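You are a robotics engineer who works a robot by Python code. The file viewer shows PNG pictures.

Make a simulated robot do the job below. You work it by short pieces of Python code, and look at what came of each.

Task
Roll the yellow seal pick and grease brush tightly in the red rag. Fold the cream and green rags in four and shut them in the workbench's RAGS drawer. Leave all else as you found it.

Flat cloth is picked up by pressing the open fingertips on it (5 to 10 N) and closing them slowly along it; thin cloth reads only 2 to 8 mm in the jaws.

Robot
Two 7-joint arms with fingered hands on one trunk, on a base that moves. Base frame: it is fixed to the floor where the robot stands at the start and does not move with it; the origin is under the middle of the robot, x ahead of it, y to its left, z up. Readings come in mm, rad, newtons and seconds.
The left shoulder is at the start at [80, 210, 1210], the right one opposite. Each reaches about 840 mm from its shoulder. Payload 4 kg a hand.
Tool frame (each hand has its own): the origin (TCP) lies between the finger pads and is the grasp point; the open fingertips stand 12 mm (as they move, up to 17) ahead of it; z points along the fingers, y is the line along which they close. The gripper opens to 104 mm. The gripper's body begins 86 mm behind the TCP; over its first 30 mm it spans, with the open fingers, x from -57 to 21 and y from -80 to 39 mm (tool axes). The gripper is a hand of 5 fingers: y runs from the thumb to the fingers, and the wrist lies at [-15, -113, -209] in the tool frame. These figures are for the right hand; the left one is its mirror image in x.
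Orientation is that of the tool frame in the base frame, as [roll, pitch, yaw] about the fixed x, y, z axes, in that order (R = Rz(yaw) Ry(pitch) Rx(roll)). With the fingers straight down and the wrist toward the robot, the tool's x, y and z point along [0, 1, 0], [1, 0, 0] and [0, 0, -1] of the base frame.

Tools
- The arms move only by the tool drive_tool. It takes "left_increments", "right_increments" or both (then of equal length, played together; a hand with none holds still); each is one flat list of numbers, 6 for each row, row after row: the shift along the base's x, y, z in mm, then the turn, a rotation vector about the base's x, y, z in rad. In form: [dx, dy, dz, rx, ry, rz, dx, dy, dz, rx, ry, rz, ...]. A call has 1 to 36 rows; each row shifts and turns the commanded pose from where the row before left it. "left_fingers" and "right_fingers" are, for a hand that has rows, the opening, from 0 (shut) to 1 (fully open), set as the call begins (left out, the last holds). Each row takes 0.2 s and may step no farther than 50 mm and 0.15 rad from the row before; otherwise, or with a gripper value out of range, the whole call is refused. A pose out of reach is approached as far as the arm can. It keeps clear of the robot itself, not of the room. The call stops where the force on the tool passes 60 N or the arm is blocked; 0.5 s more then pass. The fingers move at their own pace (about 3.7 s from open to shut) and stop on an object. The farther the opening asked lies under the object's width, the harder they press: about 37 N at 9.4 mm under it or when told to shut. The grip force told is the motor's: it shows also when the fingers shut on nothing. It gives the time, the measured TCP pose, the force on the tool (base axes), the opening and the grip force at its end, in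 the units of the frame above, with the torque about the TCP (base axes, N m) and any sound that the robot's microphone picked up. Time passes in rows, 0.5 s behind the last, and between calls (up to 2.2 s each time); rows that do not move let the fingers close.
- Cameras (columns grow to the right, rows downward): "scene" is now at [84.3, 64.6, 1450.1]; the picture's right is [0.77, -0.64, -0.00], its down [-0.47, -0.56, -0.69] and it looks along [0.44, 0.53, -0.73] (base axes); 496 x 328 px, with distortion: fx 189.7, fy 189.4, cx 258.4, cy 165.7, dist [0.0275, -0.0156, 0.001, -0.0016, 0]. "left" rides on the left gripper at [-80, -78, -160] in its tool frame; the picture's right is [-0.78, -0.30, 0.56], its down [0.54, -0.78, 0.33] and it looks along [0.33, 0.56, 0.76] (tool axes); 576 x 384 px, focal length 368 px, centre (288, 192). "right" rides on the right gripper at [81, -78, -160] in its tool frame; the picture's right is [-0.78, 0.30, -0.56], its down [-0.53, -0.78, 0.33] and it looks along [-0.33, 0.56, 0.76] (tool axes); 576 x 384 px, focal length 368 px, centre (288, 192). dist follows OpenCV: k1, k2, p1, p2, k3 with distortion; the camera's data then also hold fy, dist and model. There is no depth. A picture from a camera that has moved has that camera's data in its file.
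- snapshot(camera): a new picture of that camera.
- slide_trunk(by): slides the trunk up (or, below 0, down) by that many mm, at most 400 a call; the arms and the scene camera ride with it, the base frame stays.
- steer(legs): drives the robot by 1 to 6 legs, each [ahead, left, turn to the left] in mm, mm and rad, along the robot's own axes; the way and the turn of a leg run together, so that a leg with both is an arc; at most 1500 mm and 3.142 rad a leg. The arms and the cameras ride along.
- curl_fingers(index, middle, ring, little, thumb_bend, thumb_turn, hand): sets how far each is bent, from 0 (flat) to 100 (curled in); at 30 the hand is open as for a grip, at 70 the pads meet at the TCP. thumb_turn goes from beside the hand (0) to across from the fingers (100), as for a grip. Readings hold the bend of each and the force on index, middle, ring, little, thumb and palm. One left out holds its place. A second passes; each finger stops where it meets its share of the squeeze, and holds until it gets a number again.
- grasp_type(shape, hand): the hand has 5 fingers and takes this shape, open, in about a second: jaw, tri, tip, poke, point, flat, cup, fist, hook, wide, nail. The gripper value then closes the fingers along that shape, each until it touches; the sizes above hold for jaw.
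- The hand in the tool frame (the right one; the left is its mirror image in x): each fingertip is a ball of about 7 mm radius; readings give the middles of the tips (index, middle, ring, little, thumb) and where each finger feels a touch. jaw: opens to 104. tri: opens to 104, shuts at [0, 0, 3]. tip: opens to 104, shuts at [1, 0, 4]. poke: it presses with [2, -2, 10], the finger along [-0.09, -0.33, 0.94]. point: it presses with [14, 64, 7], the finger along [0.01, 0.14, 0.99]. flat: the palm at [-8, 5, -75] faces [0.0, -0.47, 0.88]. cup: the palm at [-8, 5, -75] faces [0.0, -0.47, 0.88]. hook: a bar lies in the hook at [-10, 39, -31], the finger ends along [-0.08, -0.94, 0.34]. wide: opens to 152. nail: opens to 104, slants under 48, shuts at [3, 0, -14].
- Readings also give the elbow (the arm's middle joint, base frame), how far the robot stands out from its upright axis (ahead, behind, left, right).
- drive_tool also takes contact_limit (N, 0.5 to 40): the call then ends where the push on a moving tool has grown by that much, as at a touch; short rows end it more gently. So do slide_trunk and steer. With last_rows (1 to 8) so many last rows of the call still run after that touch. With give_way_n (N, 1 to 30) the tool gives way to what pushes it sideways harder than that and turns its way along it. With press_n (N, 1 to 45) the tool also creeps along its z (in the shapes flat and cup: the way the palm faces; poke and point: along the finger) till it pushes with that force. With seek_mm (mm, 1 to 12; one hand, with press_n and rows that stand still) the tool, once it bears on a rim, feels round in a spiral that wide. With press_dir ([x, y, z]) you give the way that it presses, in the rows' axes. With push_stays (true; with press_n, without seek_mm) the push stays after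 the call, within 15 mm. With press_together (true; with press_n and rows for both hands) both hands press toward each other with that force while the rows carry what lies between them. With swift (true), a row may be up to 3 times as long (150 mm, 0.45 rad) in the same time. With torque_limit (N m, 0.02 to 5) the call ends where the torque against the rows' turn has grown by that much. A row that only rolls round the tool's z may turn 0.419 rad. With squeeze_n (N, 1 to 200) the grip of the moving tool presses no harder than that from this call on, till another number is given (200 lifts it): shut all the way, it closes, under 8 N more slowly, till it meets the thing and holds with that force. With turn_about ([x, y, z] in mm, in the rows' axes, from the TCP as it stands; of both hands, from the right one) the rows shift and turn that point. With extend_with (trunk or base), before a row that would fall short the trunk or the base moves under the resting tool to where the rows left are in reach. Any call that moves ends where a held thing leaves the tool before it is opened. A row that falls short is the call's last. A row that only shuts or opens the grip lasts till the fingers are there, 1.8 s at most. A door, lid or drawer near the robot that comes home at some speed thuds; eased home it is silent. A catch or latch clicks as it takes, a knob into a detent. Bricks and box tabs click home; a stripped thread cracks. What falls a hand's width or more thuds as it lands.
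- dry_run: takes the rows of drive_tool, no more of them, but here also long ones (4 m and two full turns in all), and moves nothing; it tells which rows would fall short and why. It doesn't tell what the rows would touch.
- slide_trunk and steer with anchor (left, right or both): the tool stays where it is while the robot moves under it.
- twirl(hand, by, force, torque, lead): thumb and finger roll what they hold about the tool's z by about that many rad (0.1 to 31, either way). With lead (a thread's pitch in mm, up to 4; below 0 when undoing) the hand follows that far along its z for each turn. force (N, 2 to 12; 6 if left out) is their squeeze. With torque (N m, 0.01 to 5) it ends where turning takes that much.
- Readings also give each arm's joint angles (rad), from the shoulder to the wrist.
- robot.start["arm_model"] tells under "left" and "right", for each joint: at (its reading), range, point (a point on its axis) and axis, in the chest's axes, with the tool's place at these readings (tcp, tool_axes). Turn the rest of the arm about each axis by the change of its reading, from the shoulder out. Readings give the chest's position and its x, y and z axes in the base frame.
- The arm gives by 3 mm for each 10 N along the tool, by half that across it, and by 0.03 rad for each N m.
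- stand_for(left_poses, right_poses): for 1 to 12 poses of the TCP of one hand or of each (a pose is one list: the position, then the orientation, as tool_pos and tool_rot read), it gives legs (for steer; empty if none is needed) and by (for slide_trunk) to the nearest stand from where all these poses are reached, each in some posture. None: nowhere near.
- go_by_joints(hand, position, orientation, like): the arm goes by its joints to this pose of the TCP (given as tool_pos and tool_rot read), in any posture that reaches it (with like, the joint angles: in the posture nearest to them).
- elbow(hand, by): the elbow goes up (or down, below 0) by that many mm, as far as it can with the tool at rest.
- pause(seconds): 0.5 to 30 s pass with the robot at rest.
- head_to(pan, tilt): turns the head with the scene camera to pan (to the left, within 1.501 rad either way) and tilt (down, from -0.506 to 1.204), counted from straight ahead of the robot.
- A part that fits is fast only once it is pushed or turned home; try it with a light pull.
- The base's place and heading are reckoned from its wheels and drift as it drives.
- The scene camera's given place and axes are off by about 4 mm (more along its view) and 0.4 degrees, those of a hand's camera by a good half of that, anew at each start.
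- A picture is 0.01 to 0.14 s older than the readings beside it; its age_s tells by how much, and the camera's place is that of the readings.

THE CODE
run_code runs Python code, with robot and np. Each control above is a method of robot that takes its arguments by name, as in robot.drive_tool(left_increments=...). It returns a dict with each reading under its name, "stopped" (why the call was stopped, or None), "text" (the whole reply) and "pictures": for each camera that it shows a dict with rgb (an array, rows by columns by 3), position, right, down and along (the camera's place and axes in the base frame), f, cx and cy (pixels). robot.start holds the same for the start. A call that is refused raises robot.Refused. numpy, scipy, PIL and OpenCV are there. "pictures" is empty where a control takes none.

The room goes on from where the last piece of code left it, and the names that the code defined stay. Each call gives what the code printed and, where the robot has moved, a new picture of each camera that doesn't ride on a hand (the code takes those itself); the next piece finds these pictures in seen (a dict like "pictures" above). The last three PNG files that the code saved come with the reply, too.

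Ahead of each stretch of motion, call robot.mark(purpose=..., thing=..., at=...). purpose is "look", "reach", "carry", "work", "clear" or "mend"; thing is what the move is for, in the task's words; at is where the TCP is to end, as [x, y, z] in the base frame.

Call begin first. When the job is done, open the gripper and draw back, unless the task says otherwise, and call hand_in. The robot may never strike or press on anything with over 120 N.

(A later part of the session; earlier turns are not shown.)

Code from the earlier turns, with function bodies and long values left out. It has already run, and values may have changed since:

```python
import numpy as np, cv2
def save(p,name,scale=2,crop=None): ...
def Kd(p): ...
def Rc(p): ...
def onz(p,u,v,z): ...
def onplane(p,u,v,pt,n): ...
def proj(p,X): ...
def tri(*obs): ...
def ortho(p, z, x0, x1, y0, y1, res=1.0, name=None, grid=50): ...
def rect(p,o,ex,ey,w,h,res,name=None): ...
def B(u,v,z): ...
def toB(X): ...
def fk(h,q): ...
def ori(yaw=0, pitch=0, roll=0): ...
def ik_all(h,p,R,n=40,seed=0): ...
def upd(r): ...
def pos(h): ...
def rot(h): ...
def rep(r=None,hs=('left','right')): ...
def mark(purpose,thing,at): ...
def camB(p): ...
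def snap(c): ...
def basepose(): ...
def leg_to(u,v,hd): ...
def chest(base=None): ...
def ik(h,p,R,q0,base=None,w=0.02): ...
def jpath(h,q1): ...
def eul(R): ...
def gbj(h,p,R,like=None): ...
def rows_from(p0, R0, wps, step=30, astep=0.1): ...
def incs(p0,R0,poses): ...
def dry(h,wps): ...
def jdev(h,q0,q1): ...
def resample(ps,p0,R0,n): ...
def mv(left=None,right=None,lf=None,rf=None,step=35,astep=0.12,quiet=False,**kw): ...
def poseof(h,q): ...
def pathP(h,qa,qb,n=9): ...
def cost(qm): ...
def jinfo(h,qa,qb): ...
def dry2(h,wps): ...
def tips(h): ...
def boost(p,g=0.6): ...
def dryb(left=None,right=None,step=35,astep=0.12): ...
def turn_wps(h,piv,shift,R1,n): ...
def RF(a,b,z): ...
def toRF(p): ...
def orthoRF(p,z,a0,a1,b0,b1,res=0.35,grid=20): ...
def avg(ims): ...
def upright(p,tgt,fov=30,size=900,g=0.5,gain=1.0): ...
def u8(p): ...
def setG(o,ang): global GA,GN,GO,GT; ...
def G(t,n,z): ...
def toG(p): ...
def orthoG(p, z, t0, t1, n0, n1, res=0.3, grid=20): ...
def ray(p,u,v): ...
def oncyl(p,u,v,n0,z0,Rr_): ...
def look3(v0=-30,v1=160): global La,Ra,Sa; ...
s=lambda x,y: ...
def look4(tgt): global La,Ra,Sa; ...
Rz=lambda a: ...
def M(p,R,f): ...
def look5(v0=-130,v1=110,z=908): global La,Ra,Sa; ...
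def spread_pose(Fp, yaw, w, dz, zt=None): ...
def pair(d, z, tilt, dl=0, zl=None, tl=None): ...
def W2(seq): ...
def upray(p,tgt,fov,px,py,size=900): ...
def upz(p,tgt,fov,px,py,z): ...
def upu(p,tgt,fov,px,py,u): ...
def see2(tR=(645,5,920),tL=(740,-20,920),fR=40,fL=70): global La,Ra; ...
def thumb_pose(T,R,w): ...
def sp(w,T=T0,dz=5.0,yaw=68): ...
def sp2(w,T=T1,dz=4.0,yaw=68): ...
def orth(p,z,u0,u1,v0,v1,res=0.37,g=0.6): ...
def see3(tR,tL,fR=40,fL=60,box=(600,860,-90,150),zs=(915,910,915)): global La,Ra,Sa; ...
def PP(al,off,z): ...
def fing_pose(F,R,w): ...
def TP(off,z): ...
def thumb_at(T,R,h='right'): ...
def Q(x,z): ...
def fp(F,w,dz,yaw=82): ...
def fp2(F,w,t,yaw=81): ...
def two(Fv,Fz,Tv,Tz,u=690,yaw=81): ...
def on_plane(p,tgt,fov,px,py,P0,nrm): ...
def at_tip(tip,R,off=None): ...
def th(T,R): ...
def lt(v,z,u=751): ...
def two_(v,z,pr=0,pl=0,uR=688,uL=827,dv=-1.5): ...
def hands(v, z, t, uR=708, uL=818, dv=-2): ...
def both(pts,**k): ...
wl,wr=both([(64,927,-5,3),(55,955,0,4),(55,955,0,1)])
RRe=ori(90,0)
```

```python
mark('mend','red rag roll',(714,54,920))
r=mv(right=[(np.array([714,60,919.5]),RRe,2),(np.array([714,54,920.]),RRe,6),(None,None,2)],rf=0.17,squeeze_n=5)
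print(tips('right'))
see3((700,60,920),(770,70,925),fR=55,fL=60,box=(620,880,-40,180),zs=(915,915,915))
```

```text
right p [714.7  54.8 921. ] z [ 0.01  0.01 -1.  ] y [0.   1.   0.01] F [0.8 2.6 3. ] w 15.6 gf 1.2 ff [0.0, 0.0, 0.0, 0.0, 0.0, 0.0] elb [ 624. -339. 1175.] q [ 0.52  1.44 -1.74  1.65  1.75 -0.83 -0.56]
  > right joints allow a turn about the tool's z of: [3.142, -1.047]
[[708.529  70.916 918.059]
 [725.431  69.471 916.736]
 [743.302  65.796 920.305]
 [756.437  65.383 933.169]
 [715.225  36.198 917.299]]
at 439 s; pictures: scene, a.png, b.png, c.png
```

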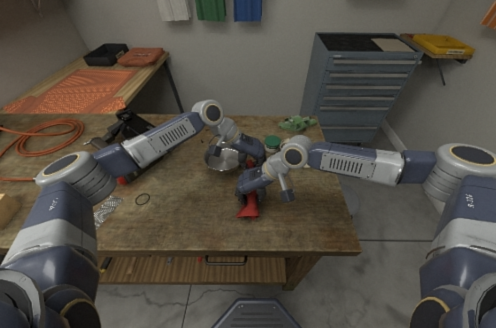

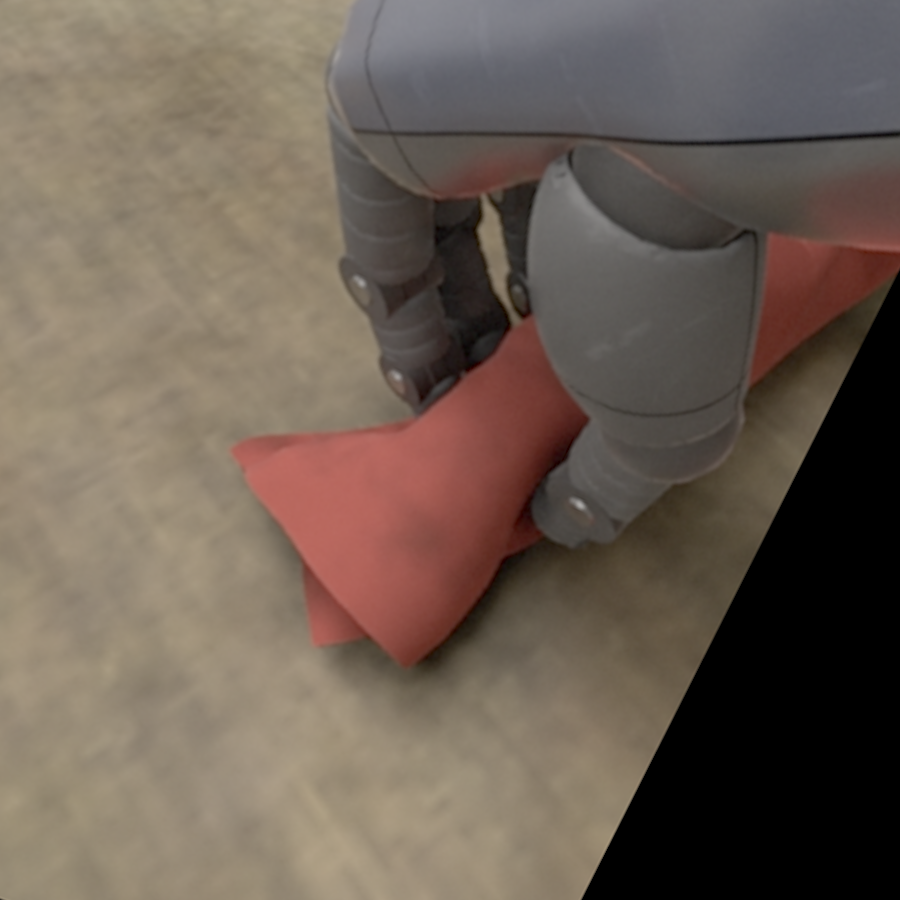

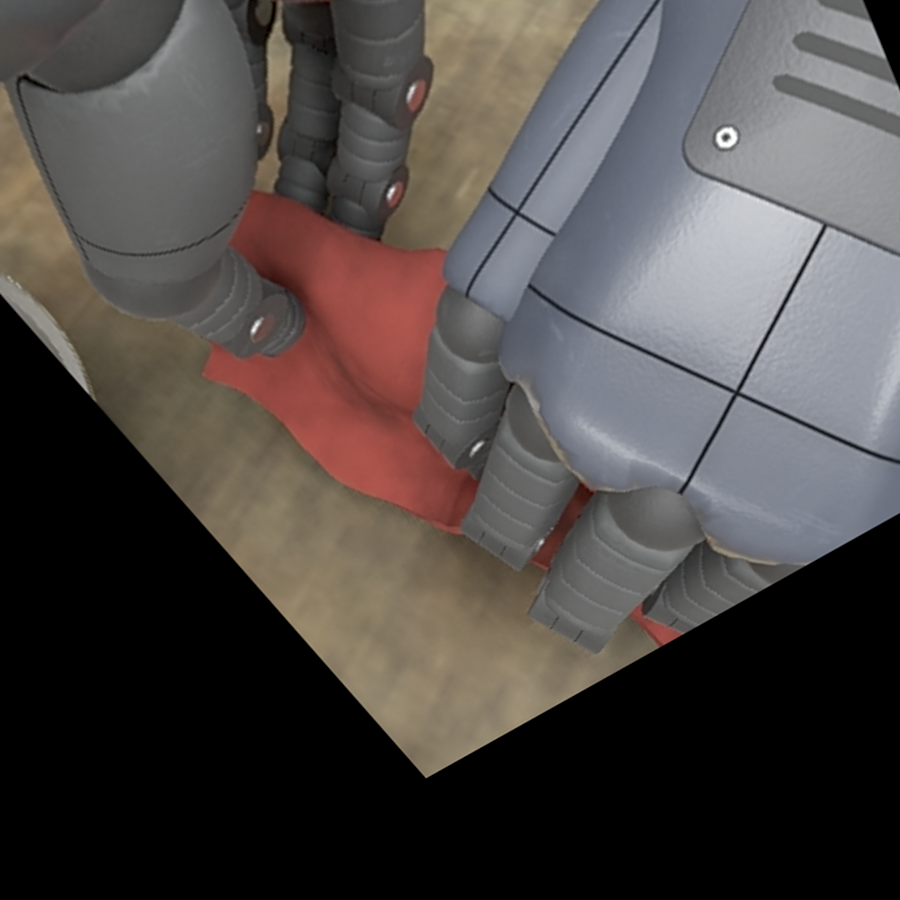

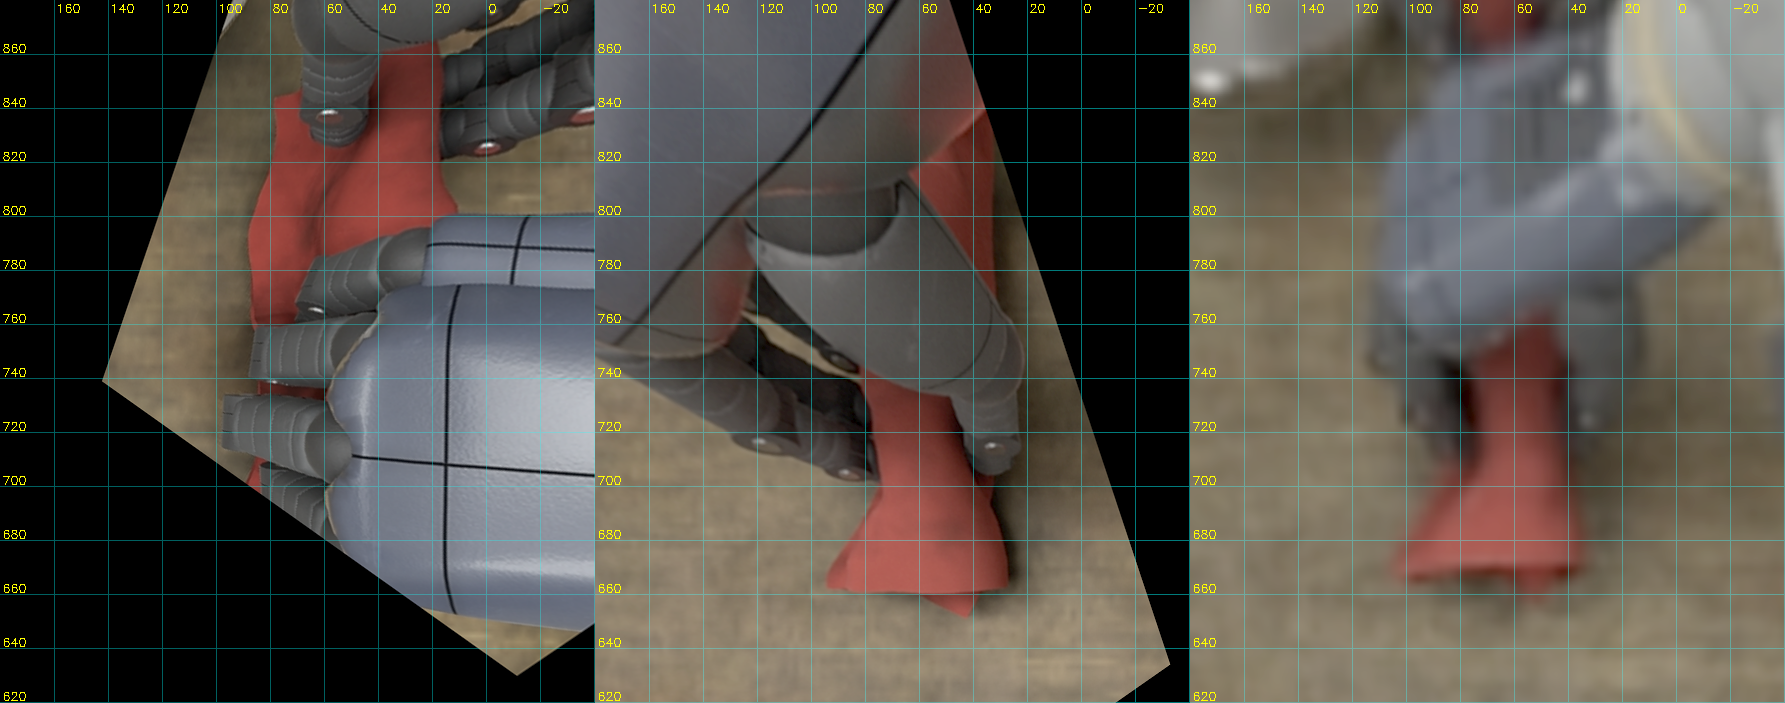

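```python
pL=pos('left');pR=pos('right')
mark('carry','red rag roll',(714,50,956))
r=mv(right=[(pR,RRe,3),(np.array([711,50,956.]),RRe,5),(None,None,1)],left=[(pL,None,3),(pL+[0,-4,6],None,5),(None,None,1)],rf=0.06,lf=0.06,squeeze_n=4)
print(tips('right'),tips('left'))
see3((700,55,945),(780,65,945),fR=55,fL=60,box=(620,880,-40,180),zs=(940,950,950))
```

```text
left p [818.4  48.7 960.1] z [-0. -0. -1.] y [-0. -1.  0.] F [-2.2  0.8 -0.4] w 5.2 gf 0.8 ff [0.0, 0.0, 0.1, 0.0, 0.0, 0.0] elb [ 630.  385. 1143.] q [ 0.43  1.36 -1.41  1.24  1.8  -1.2  -0.87]
right p [710.9  49.2 954.9] z [-0. -0. -1.] y [ 0.  1. -0.] F [ 1.5  1.2 -1.3] w 13.0 gf 3.9 ff [0.0, 0.0, 0.0, 0.1, 0.0, 0.0] elb [ 621. -345. 1196.] q [ 0.54  1.51 -1.68  1.69  1.81 -0.89 -0.53]
  > left joints allow a turn about the tool's z of: [1.396, -1.745]
  > right joints allow a turn about the tool's z of: [3.142, -1.396]
[[705.239  62.564 950.452]
 [721.838  61.863 950.654]
 [738.238  59.874 954.062]
 [753.838  58.217 966.668]
 [711.435  32.668 951.659]] [[812.016  40.009 956.127]
 [829.516  40.18  956.191]
 [845.333  46.557 959.05 ]
 [861.154  44.55  971.521]
 [818.756  62.799 957.177]]
at 442 s; pictures: scene, a.png, b.png, c.png
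```

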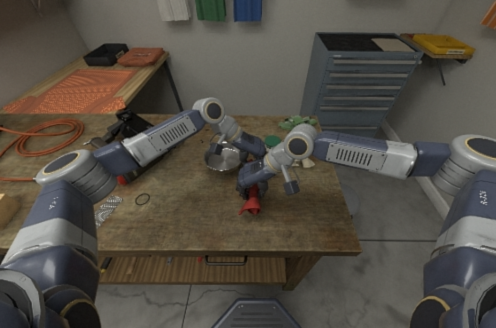

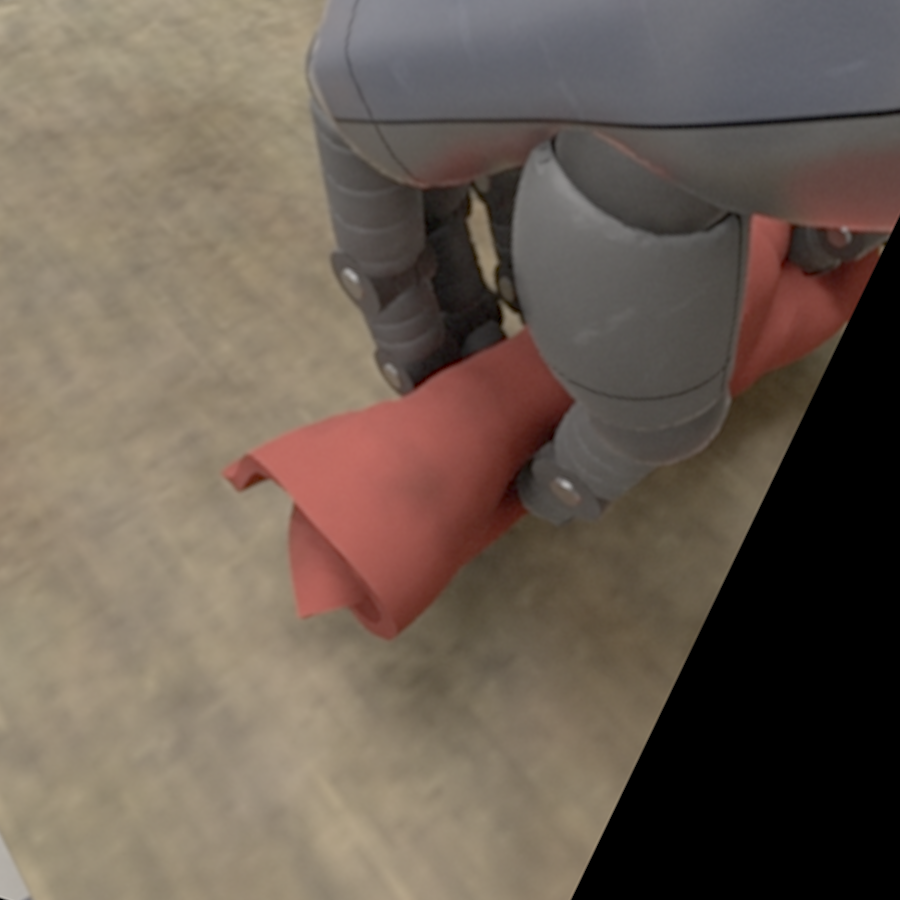

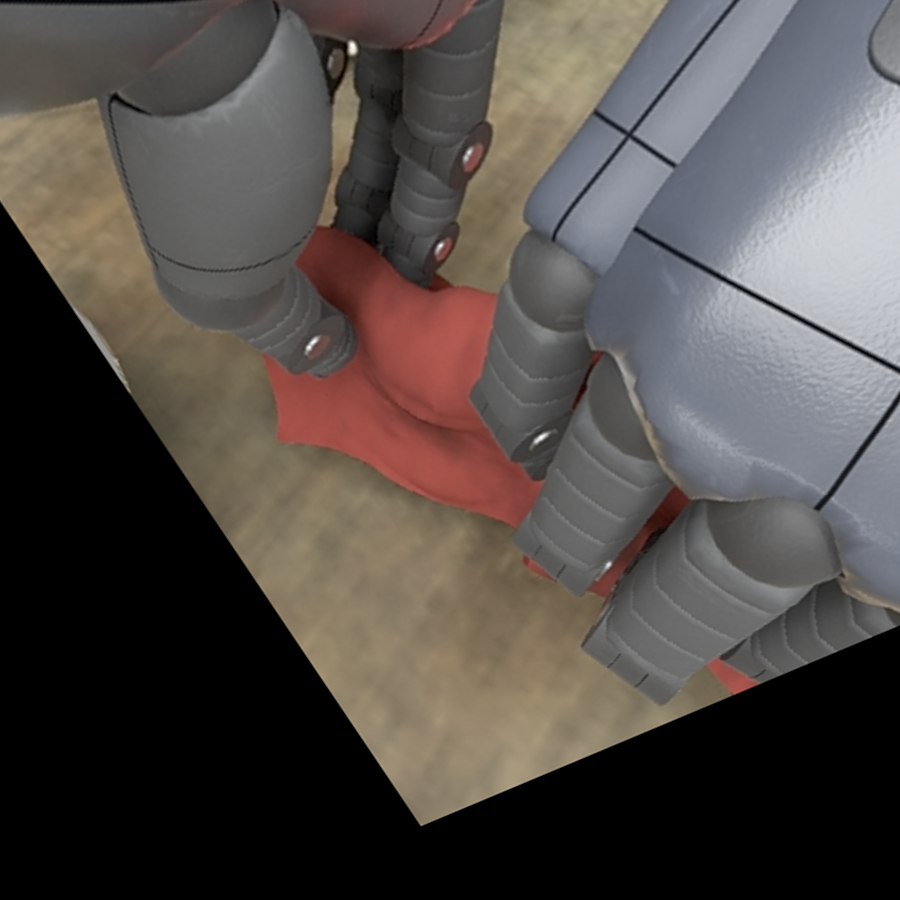

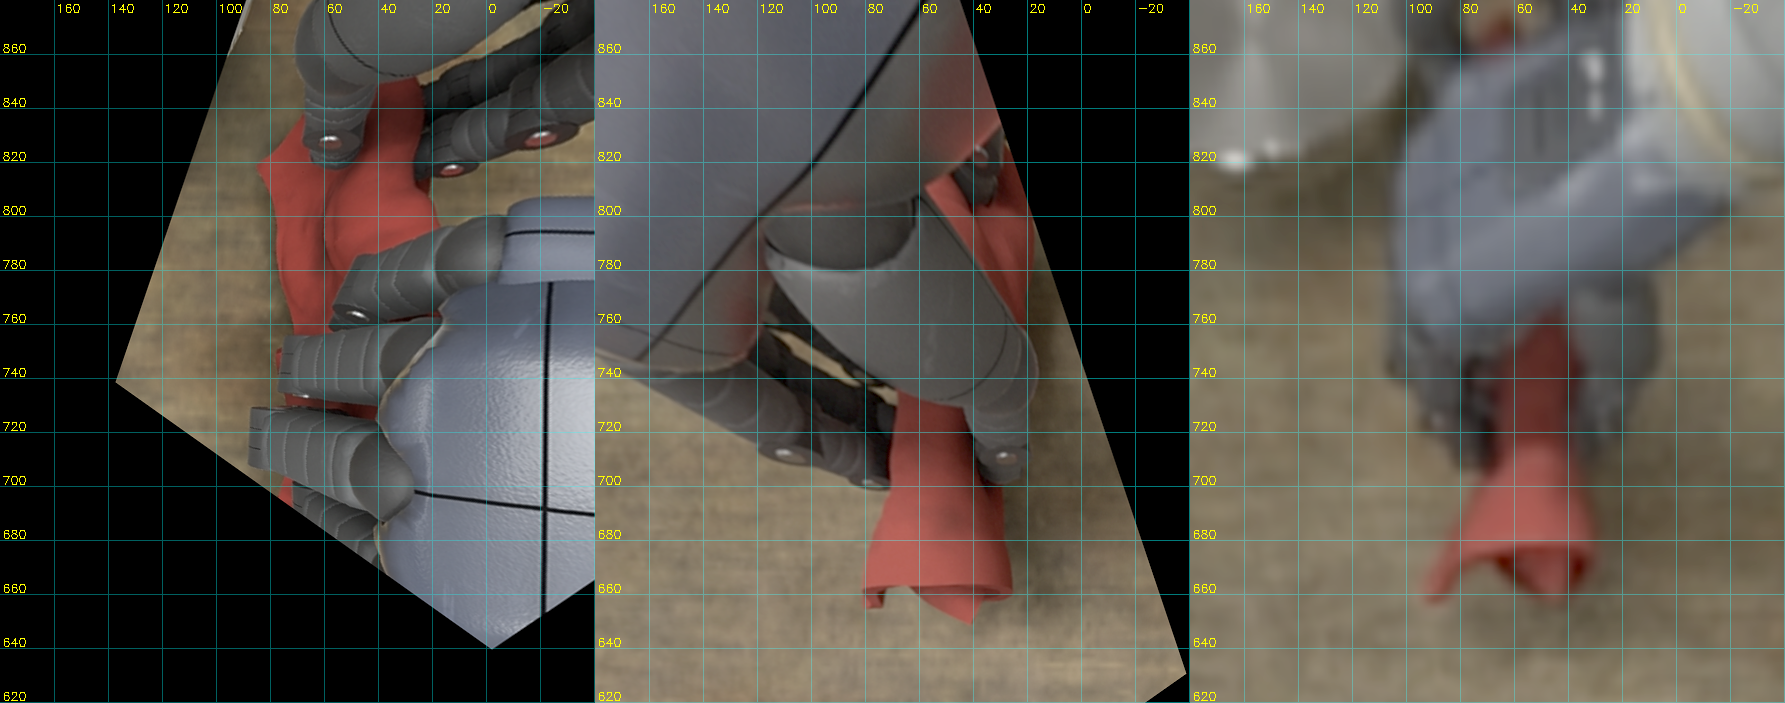

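```python
def H(v,z,t,du=0): return (np.array([818+du,v-0.5,z+3]),ori(-90,t)),(np.array([711+du,v,z]),ori(90,-t))
def both2(pts): return [H(v,z,t,du)[0]+(n,) for v,z,t,du,n in pts],[H(v,z,t,du)[1]+(n,) for v,z,t,du,n in pts]
pts=[(-20,966,15,-8,3),(-95,966,40,-15,4),(-118,956,47,-15,2)]
pts2=[(-108,942,47,-15,2),(-92,932,47,-15,3),(-72,925,44,-15,4)]
wl,wr=both2(pts+pts2);dryb(left=wl,right=wr)
wl,wr=both2(pts)
mark('carry','red rag roll',H(-72,925,44,-15)[1][0])
r=mv(left=wl,right=wr)
see3((690,-118,940),(770,-115,935),fR=55,fL=60,box=(600,860,-220,0),zs=(930,945,945))
```

```text
18 ['every row is in reach']
left p [ 803.5 -118.3  958.4] z [-0.   -0.73 -0.68] y [ 0.   -0.68  0.73] F [-1.8  0.4  0.5] w 4.2 gf 0.9 ff [0.0, 0.0, 0.0, 0.0, 0.1, 0.1] elb [ 584.  304. 1004.] q [ 0.19  0.84 -1.03  1.05  2.14 -0.93 -1.5 ]
right p [ 696.3 -118.8  955.9] z [-0.   -0.73 -0.68] y [-0.    0.68 -0.73] F [ 3.4 -0.5  2.3] w 12.8 gf 4.2 ff [0.1, 0.0, 0.1, 0.0, 0.0, 0.0] elb [ 629. -309. 1297.] q [ 0.42  1.84 -1.92  1.72  1.74 -1.36 -0.34]
  > left joints allow a turn about the tool's z of: [1.571, -0.524]
  > right joints allow a turn about the tool's z of: [0.349, -1.396]
at 448 s; pictures: scene, a.png, b.png, c.png
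```

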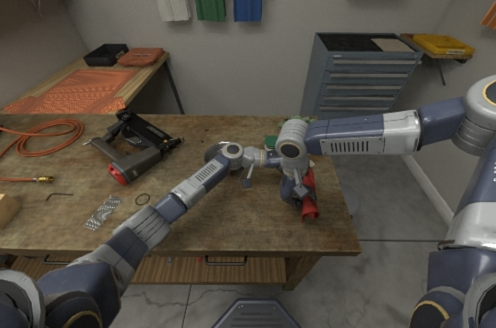

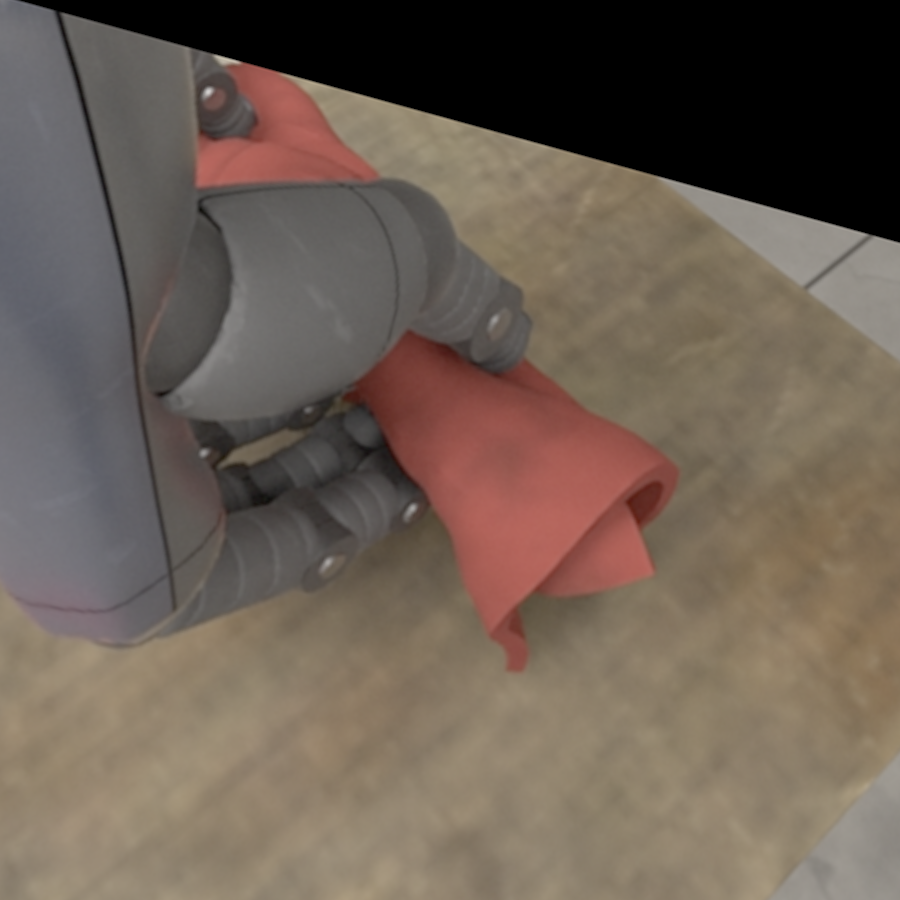

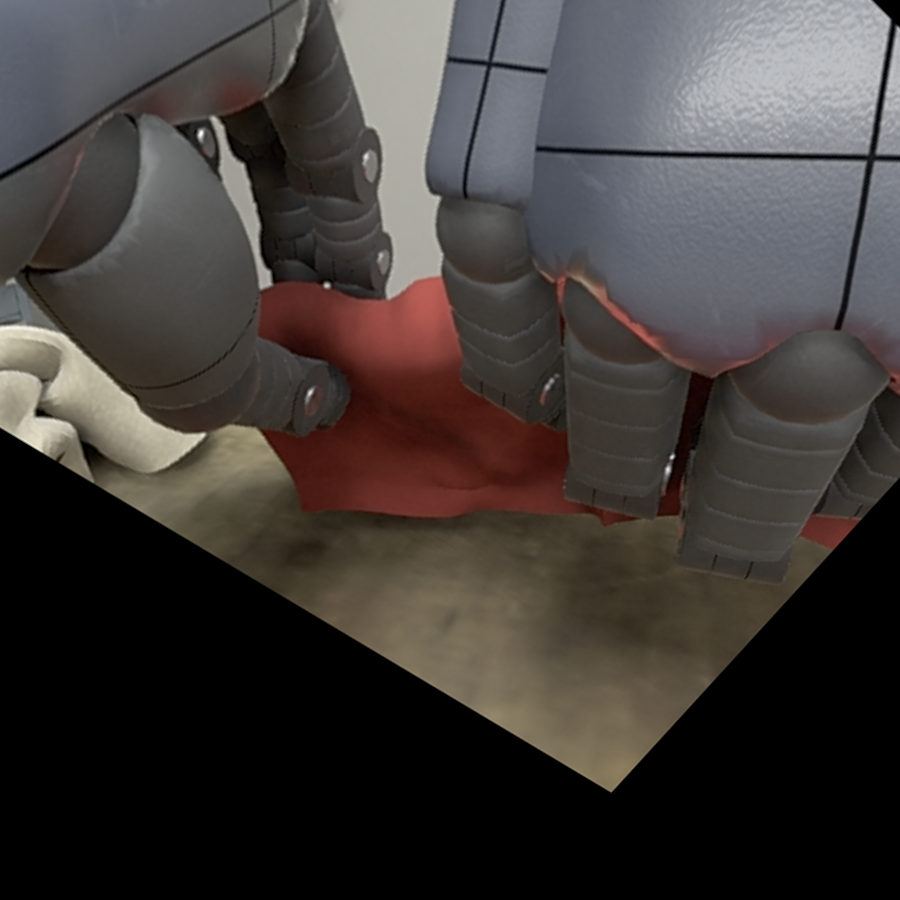

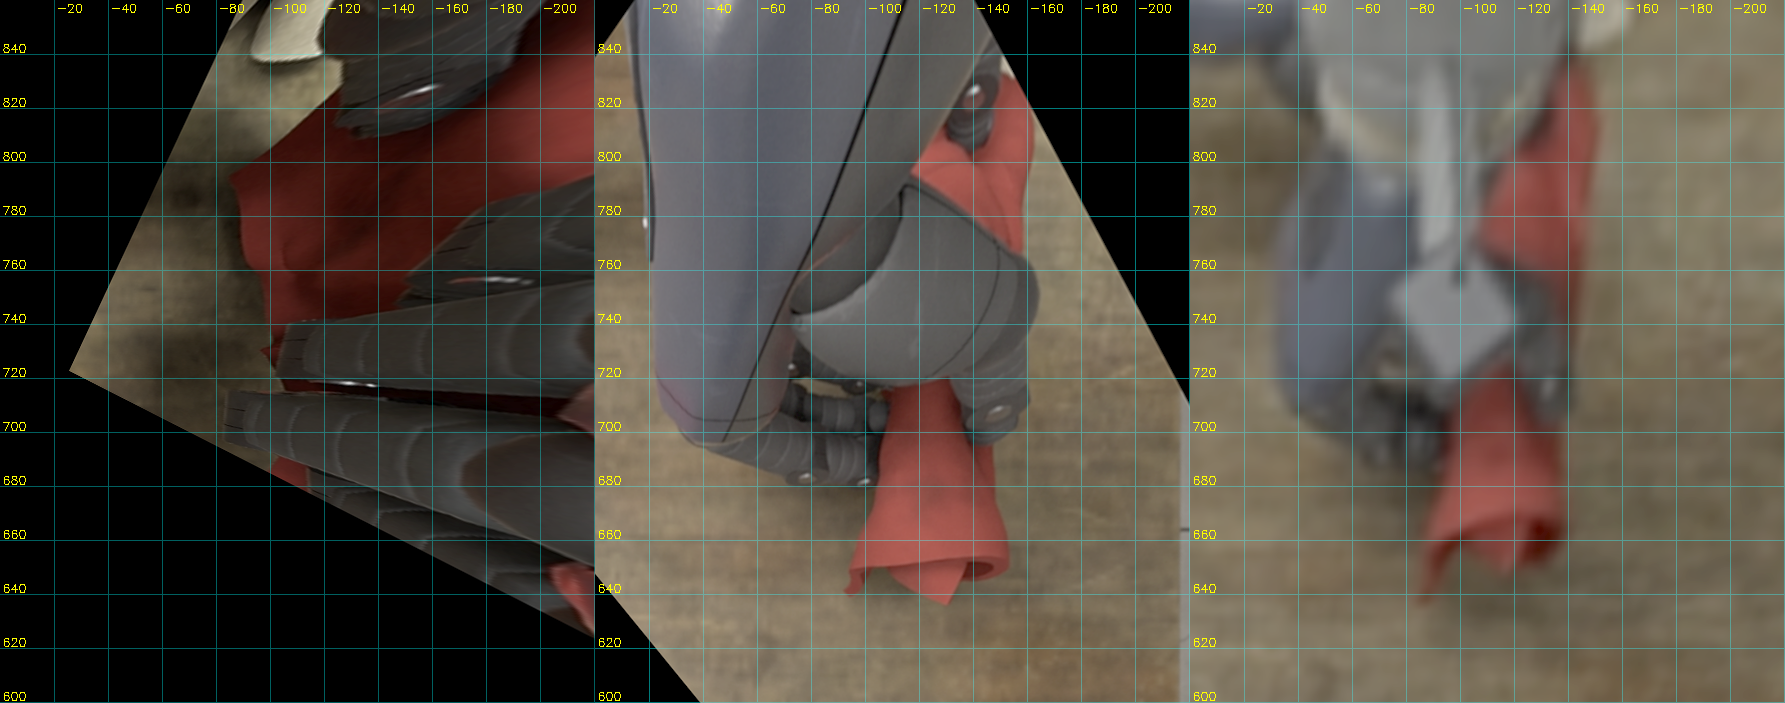

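```python
pts2=[(-116,941,49,-15,2),(-104,933,50,-15,3),(-90,927,50,-15,3),(-74,923.5,48,-15,4)]
wl,wr=both2(pts2)
for w_ in wl: w_[0][2]-=1.5
dryb(left=wl,right=wr)
r=mv(left=wl,right=wr,contact_limit=8)
print(tips('right'),tips('left'))
see3((680,-80,920),(770,-80,915),fR=50,fL=60,box=(600,860,-190,30),zs=(905,920,920))
```

```text
12 ['every row is in reach']
left p [803.2 -74.4 925.3] z [-0.   -0.74 -0.67] y [-0.   -0.67  0.74] F [-0.7 -0.1  0.7] w 4.4 gf 0.3 ff [0.0, 0.0, 0.0, 0.0, 0.0, 0.0] elb [562. 318. 990.] q [ 0.29  0.77 -1.03  1.01  2.16 -1.04 -1.61]
right p [695.9 -73.  923.9] z [-0.   -0.74 -0.67] y [ 0.    0.67 -0.74] F [ 2.9 -1.4  2.7] w 12.8 gf 4.1 ff [0.1, 1.4, 0.1, 0.0, 0.0, 0.0] elb [ 655. -265. 1270.] q [ 0.25  1.74 -1.97  1.62  1.68 -1.35 -0.24]
  > left joints allow a turn about the tool's z of: [1.571, -0.698]
  > right joints allow a turn about the tool's z of: [2.443, -1.396]
[[690.284 -67.246 910.999]
 [707.179 -68.037 912.911]
 [723.277 -66.457 915.482]
 [738.875 -58.284 925.225]
 [696.398 -86.498 933.925]] [[797.041 -84.133 928.923]
 [814.243 -83.025 929.006]
 [830.054 -76.614 926.191]
 [845.967 -68.565 935.753]
 [803.069 -67.518 913.752]]
at 454 s; pictures: scene, a.png, b.png, c.png
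```

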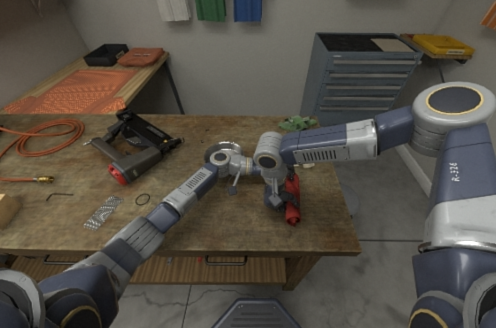

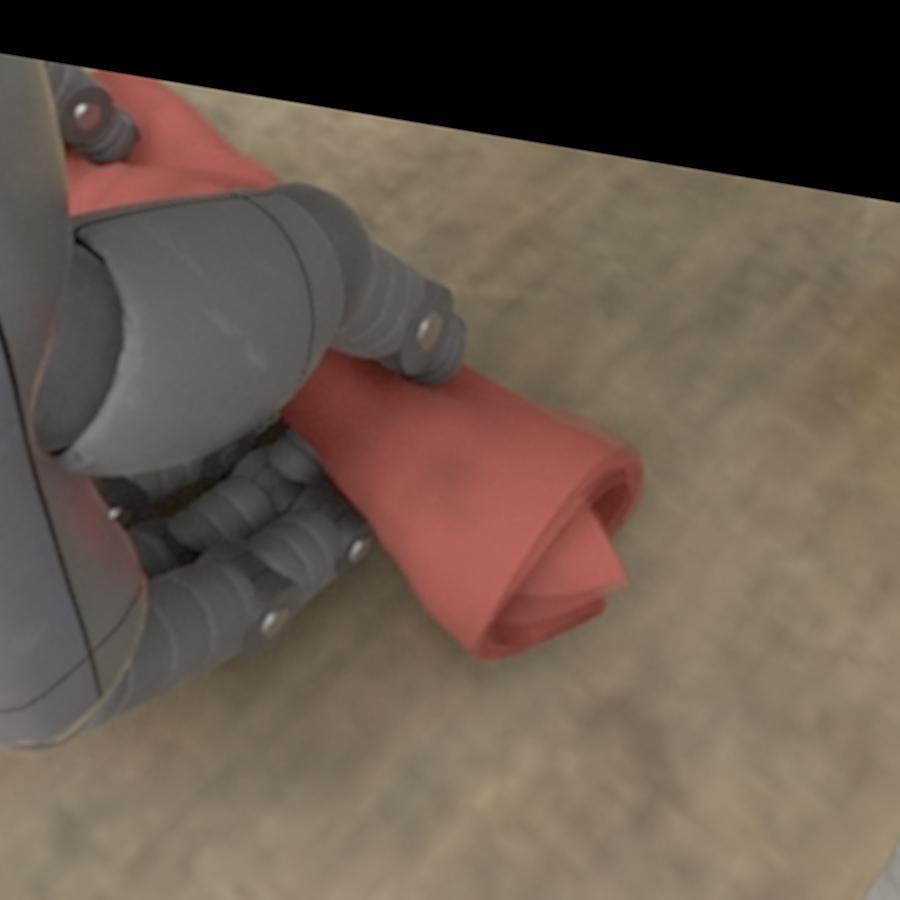

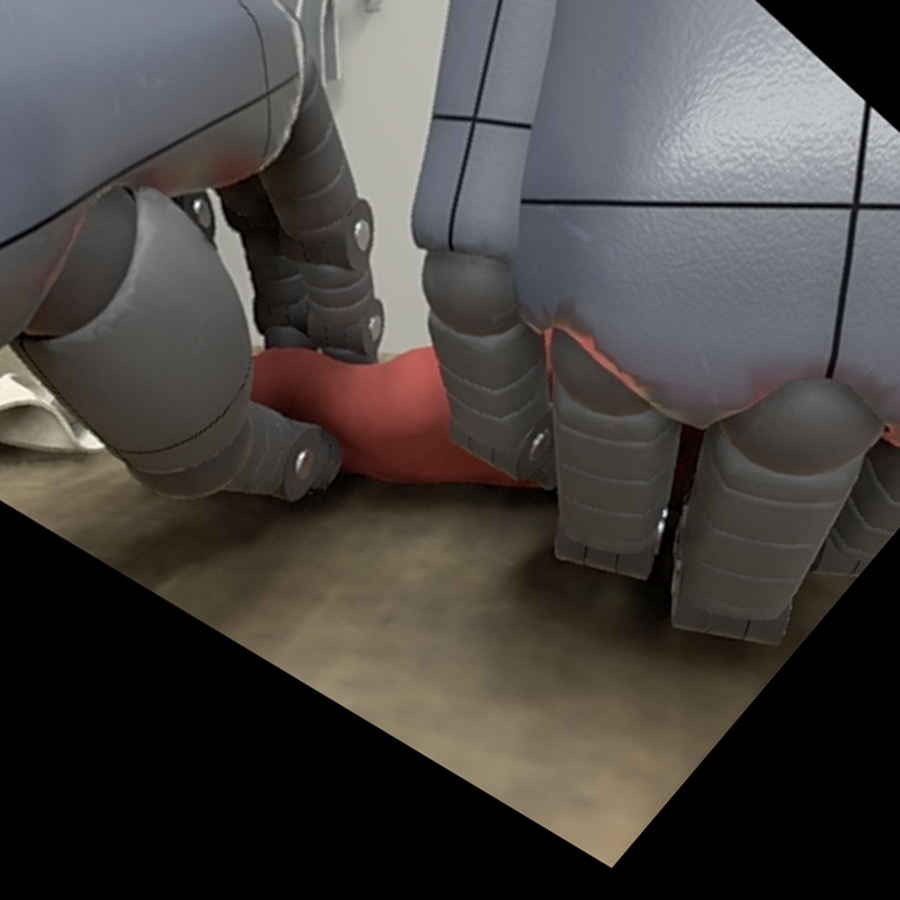

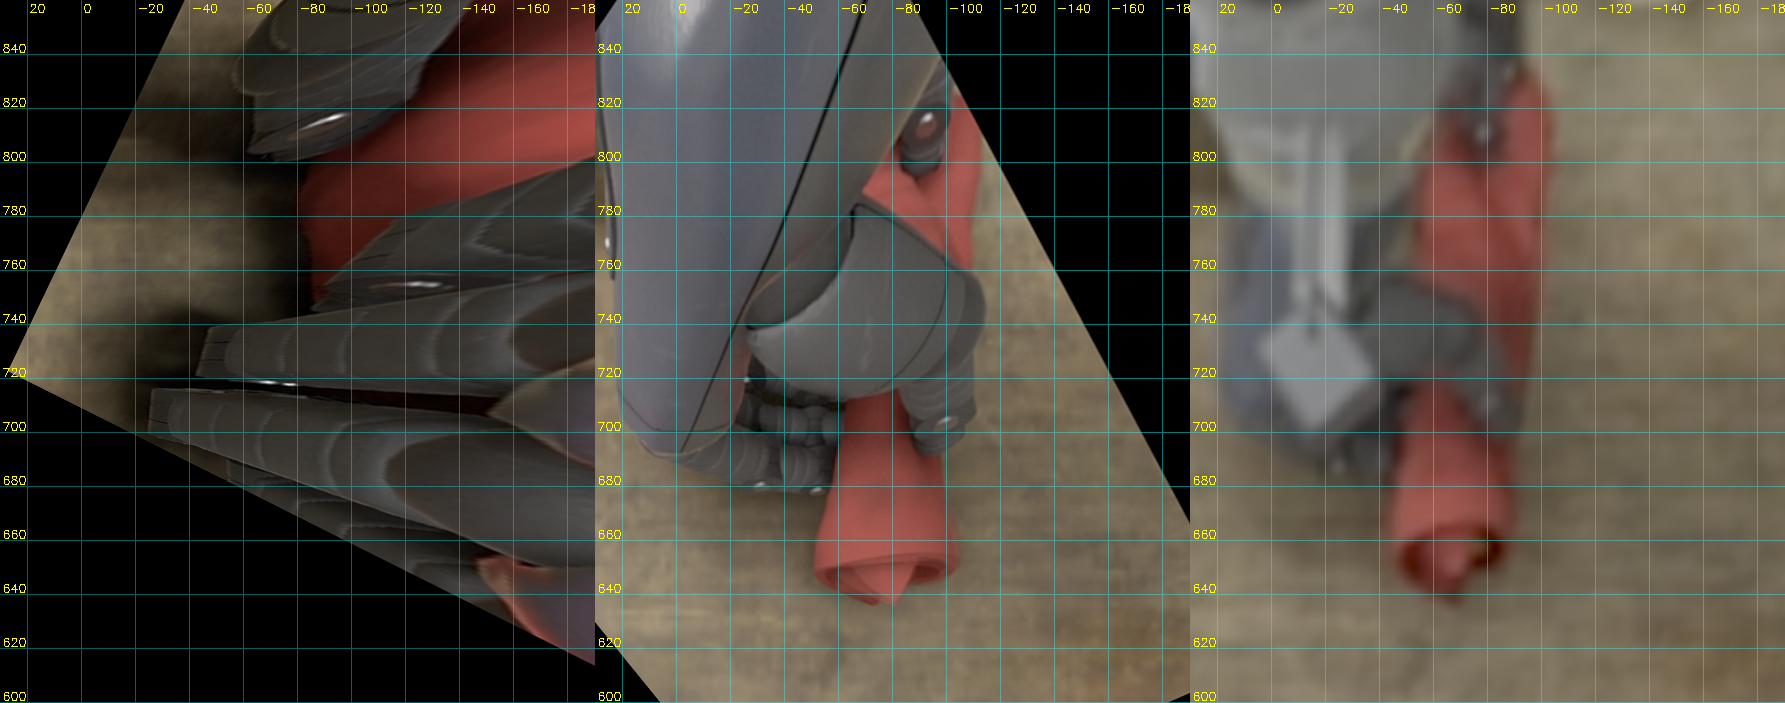

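```python
pts=[(-70,937,47,-15,6),(-45,939,45,-15,4),(-25,985,30,-15,3)]
wl,wr=both2(pts)
dryb(left=wl,right=wr)
mark('clear','red rag roll',wr[-1][0])
r=mv(left=wl,right=wr,lf=0.44,rf=0.44)
see3((680,-80,920),(750,-80,915),fR=50,fL=60,box=(600,860,-190,30),zs=(905,920,920))
```

```text
13 ['every row is in reach']
left p [802.2 -25.  988. ] z [-0.   -0.5  -0.87] y [ 0.   -0.87  0.5 ] F [-1.   1.2 -0.3] w 44.8 gf 0.1 ff [0.1, 0.1, 0.0, 0.0, 0.0, 0.0] elb [ 594.  374. 1053.] q [ 0.46  1.04 -1.19  1.29  1.93 -1.04 -1.09]
right p [695.9 -24.5 985.5] z [-0.   -0.5  -0.87] y [-0.    0.87 -0.5 ] F [ 0.8 -1.1  2.3] w 45.8 gf 0.0 ff [0.1, 0.0, 0.0, 0.0, 0.1, 0.0] elb [ 636. -305. 1283.] q [ 0.39  1.8  -1.73  1.69  1.83 -1.27 -0.32]
  > left joints allow a turn about the tool's z of: [2.094, -0.524]
  > right joints allow a turn about the tool's z of: [0.349, -1.396]
at 459 s; pictures: scene, a.png, b.png, c.png
```

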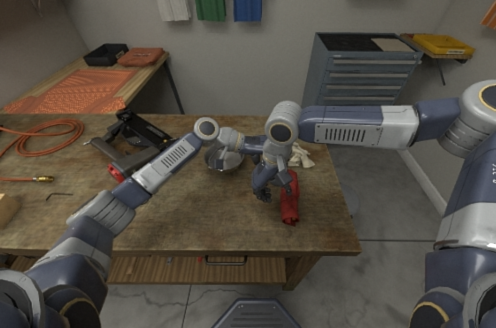

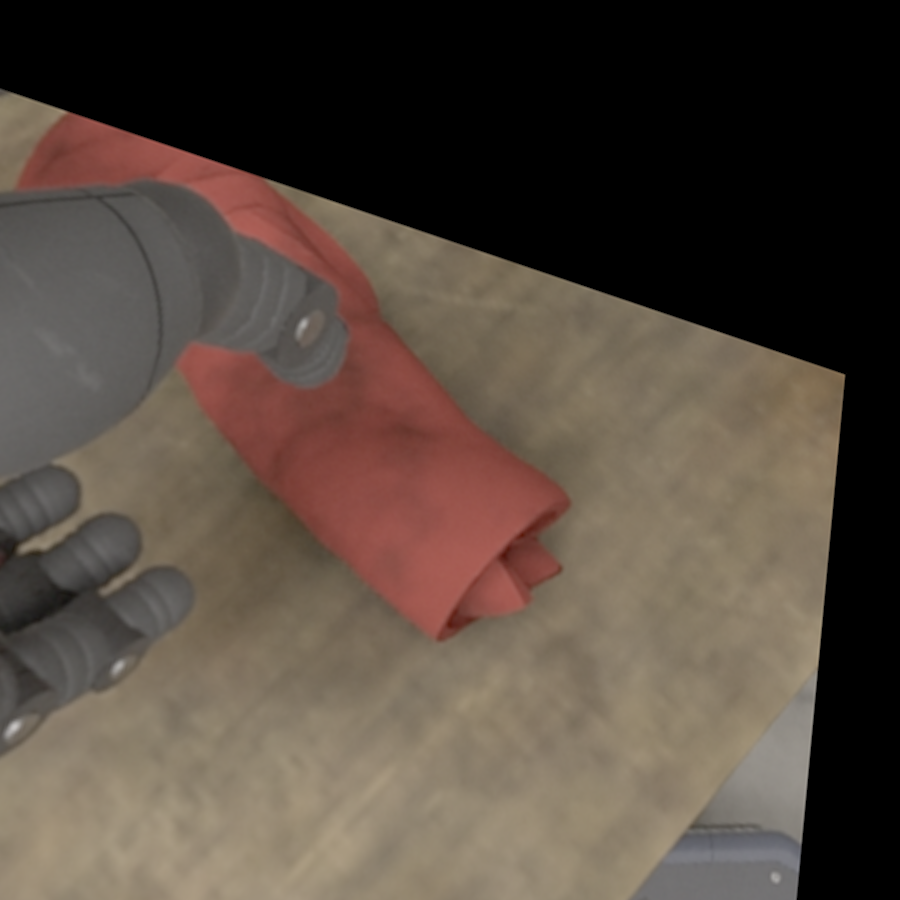

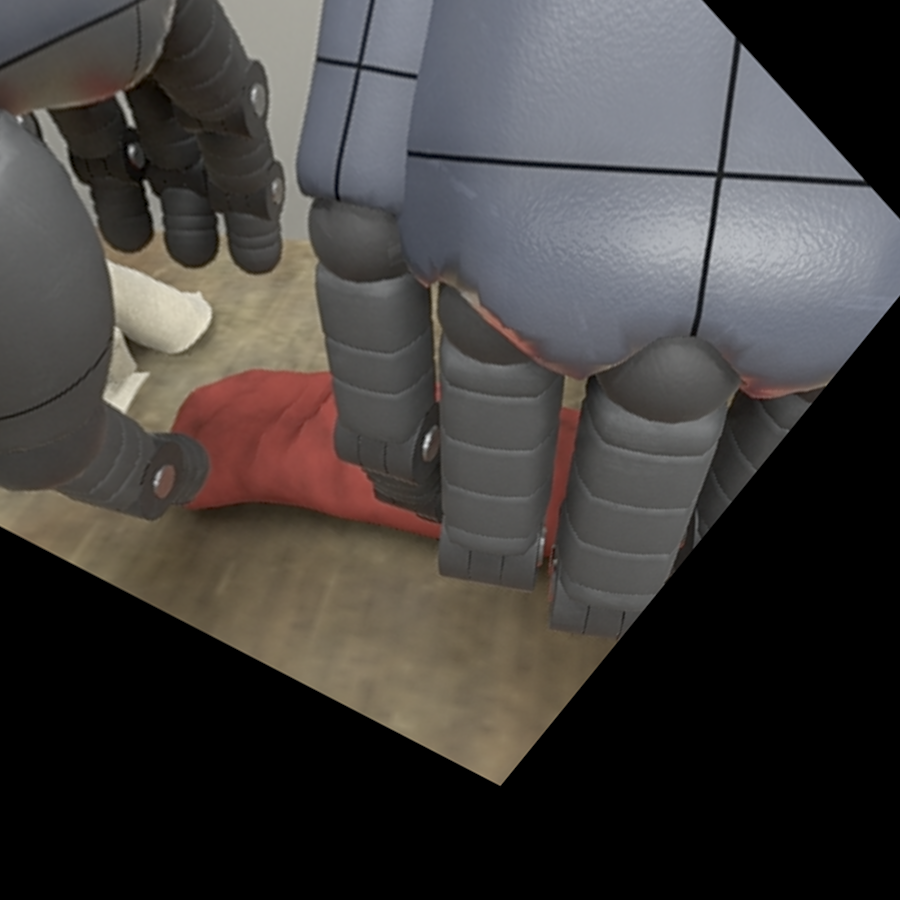

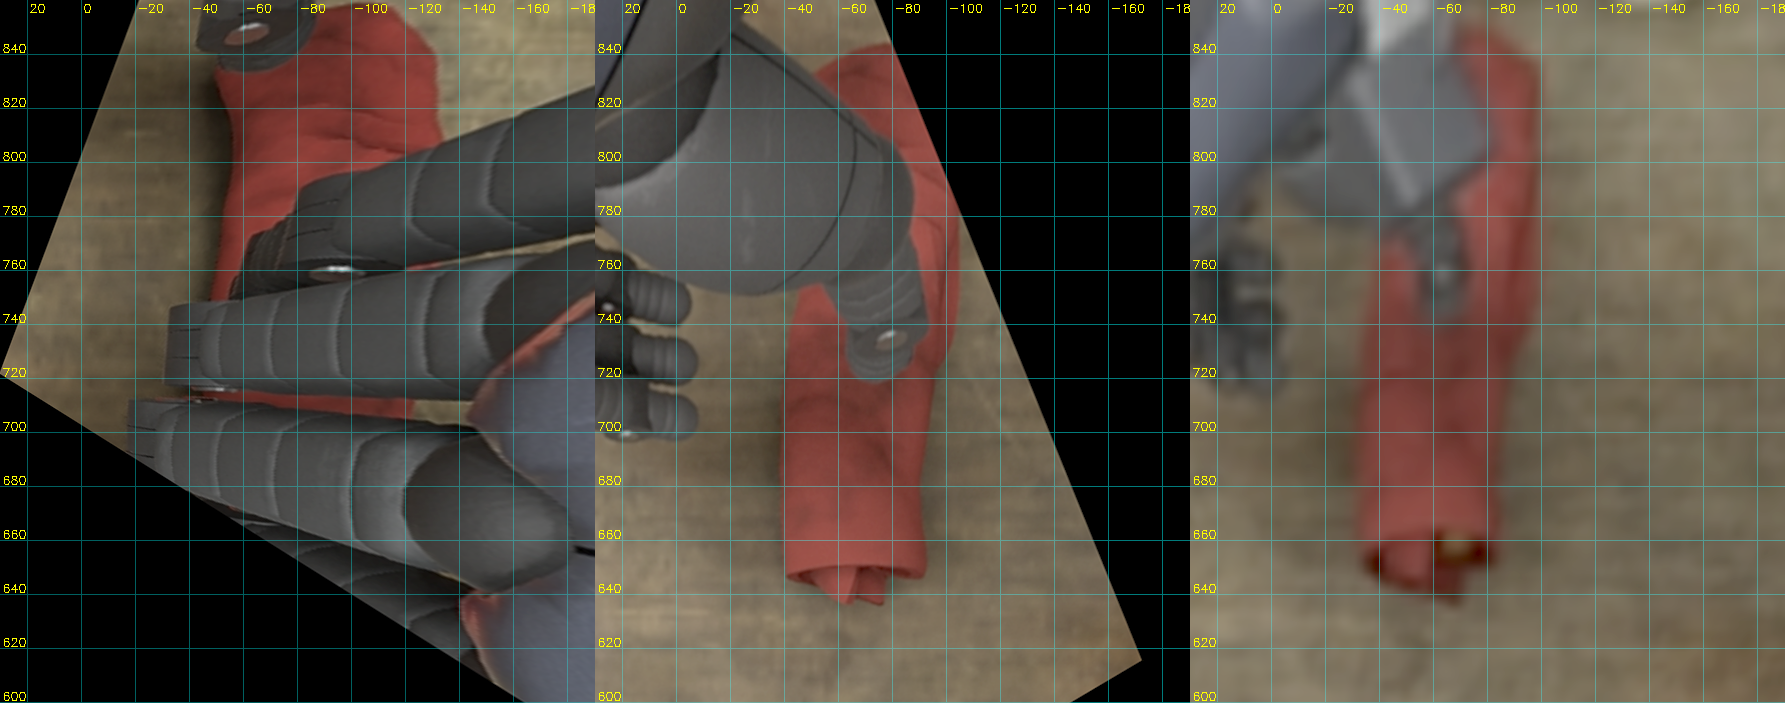

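```python
Rp3=ori(86,12);RLk=ori(-5,0)
wr=[(np.array([700,-110,1000.]),ori(90,-10),4),(np.array([725,-225,955.]),Rp3,5),(None,None,6)]
wl=[(np.array([800,-15,995.]),ori(-85,18),4),(np.array([775,-45,995.]),ori(-45,5),5),(np.array([748,-85,985.]),RLk,6)]
dryb(left=wl,right=wr)
mark('reach','red rag roll',wl[-1][0])
r=mv(left=wl,right=wr,lf=0.8)
upd(robot.grasp_type(shape='flat',hand='right'));upd(robot.grasp_type(shape='tip',hand='left'))
print(tips('right'),tips('left'))
see3((700,-80,915),(750,-80,915),fR=50,fL=60,box=(600,860,-190,30),zs=(905,905,915))
```

```text
15 ['every row is in reach']
left p [748.1 -86.4 984.6] z [ 0.  0. -1.] y [ 1.   -0.09  0.  ] F [0.8 1.7 1.3] w 82.8 gf 0.1 ff [0.1, 0.0, 0.1, 0.1, 0.1, 0.0] elb [ 672.  237. 1174.] q [-0.09  1.46 -1.51  1.55  0.8  -1.61  1.51]
right p [ 724.7 -225.9  954.2] z [ 0.02  0.21 -0.98] y [0.07 0.98 0.21] F [ 2.6 -0.3 -0.2] w 45.8 gf 0.1 ff [0.0, 0.0, 0.0, 0.0, 0.0, 0.1] elb [ 435. -460. 1135.] q [ 1.29  1.32 -1.56  1.5   2.15 -1.35 -1.4 ]
  > left joints allow a turn about the tool's z of: [2.967, -1.745]
  > right joints allow a turn about the tool's z of: [1.047, -2.094]
[[ 718.98  -136.428  998.942]
 [ 743.142 -128.372  994.735]
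 [ 764.203 -137.802  998.114]
 [ 783.896 -164.534 1001.38 ]
 [ 686.15  -179.112 1011.298]] [[ 806.452  -91.691  983.694]
 [ 745.37   -77.093 1027.458]
 [ 742.562  -60.634 1037.665]
 [ 741.43   -50.018 1042.535]
 [ 689.339  -81.021  982.705]]
at 465 s; pictures: scene, a.png, b.png, c.png
```

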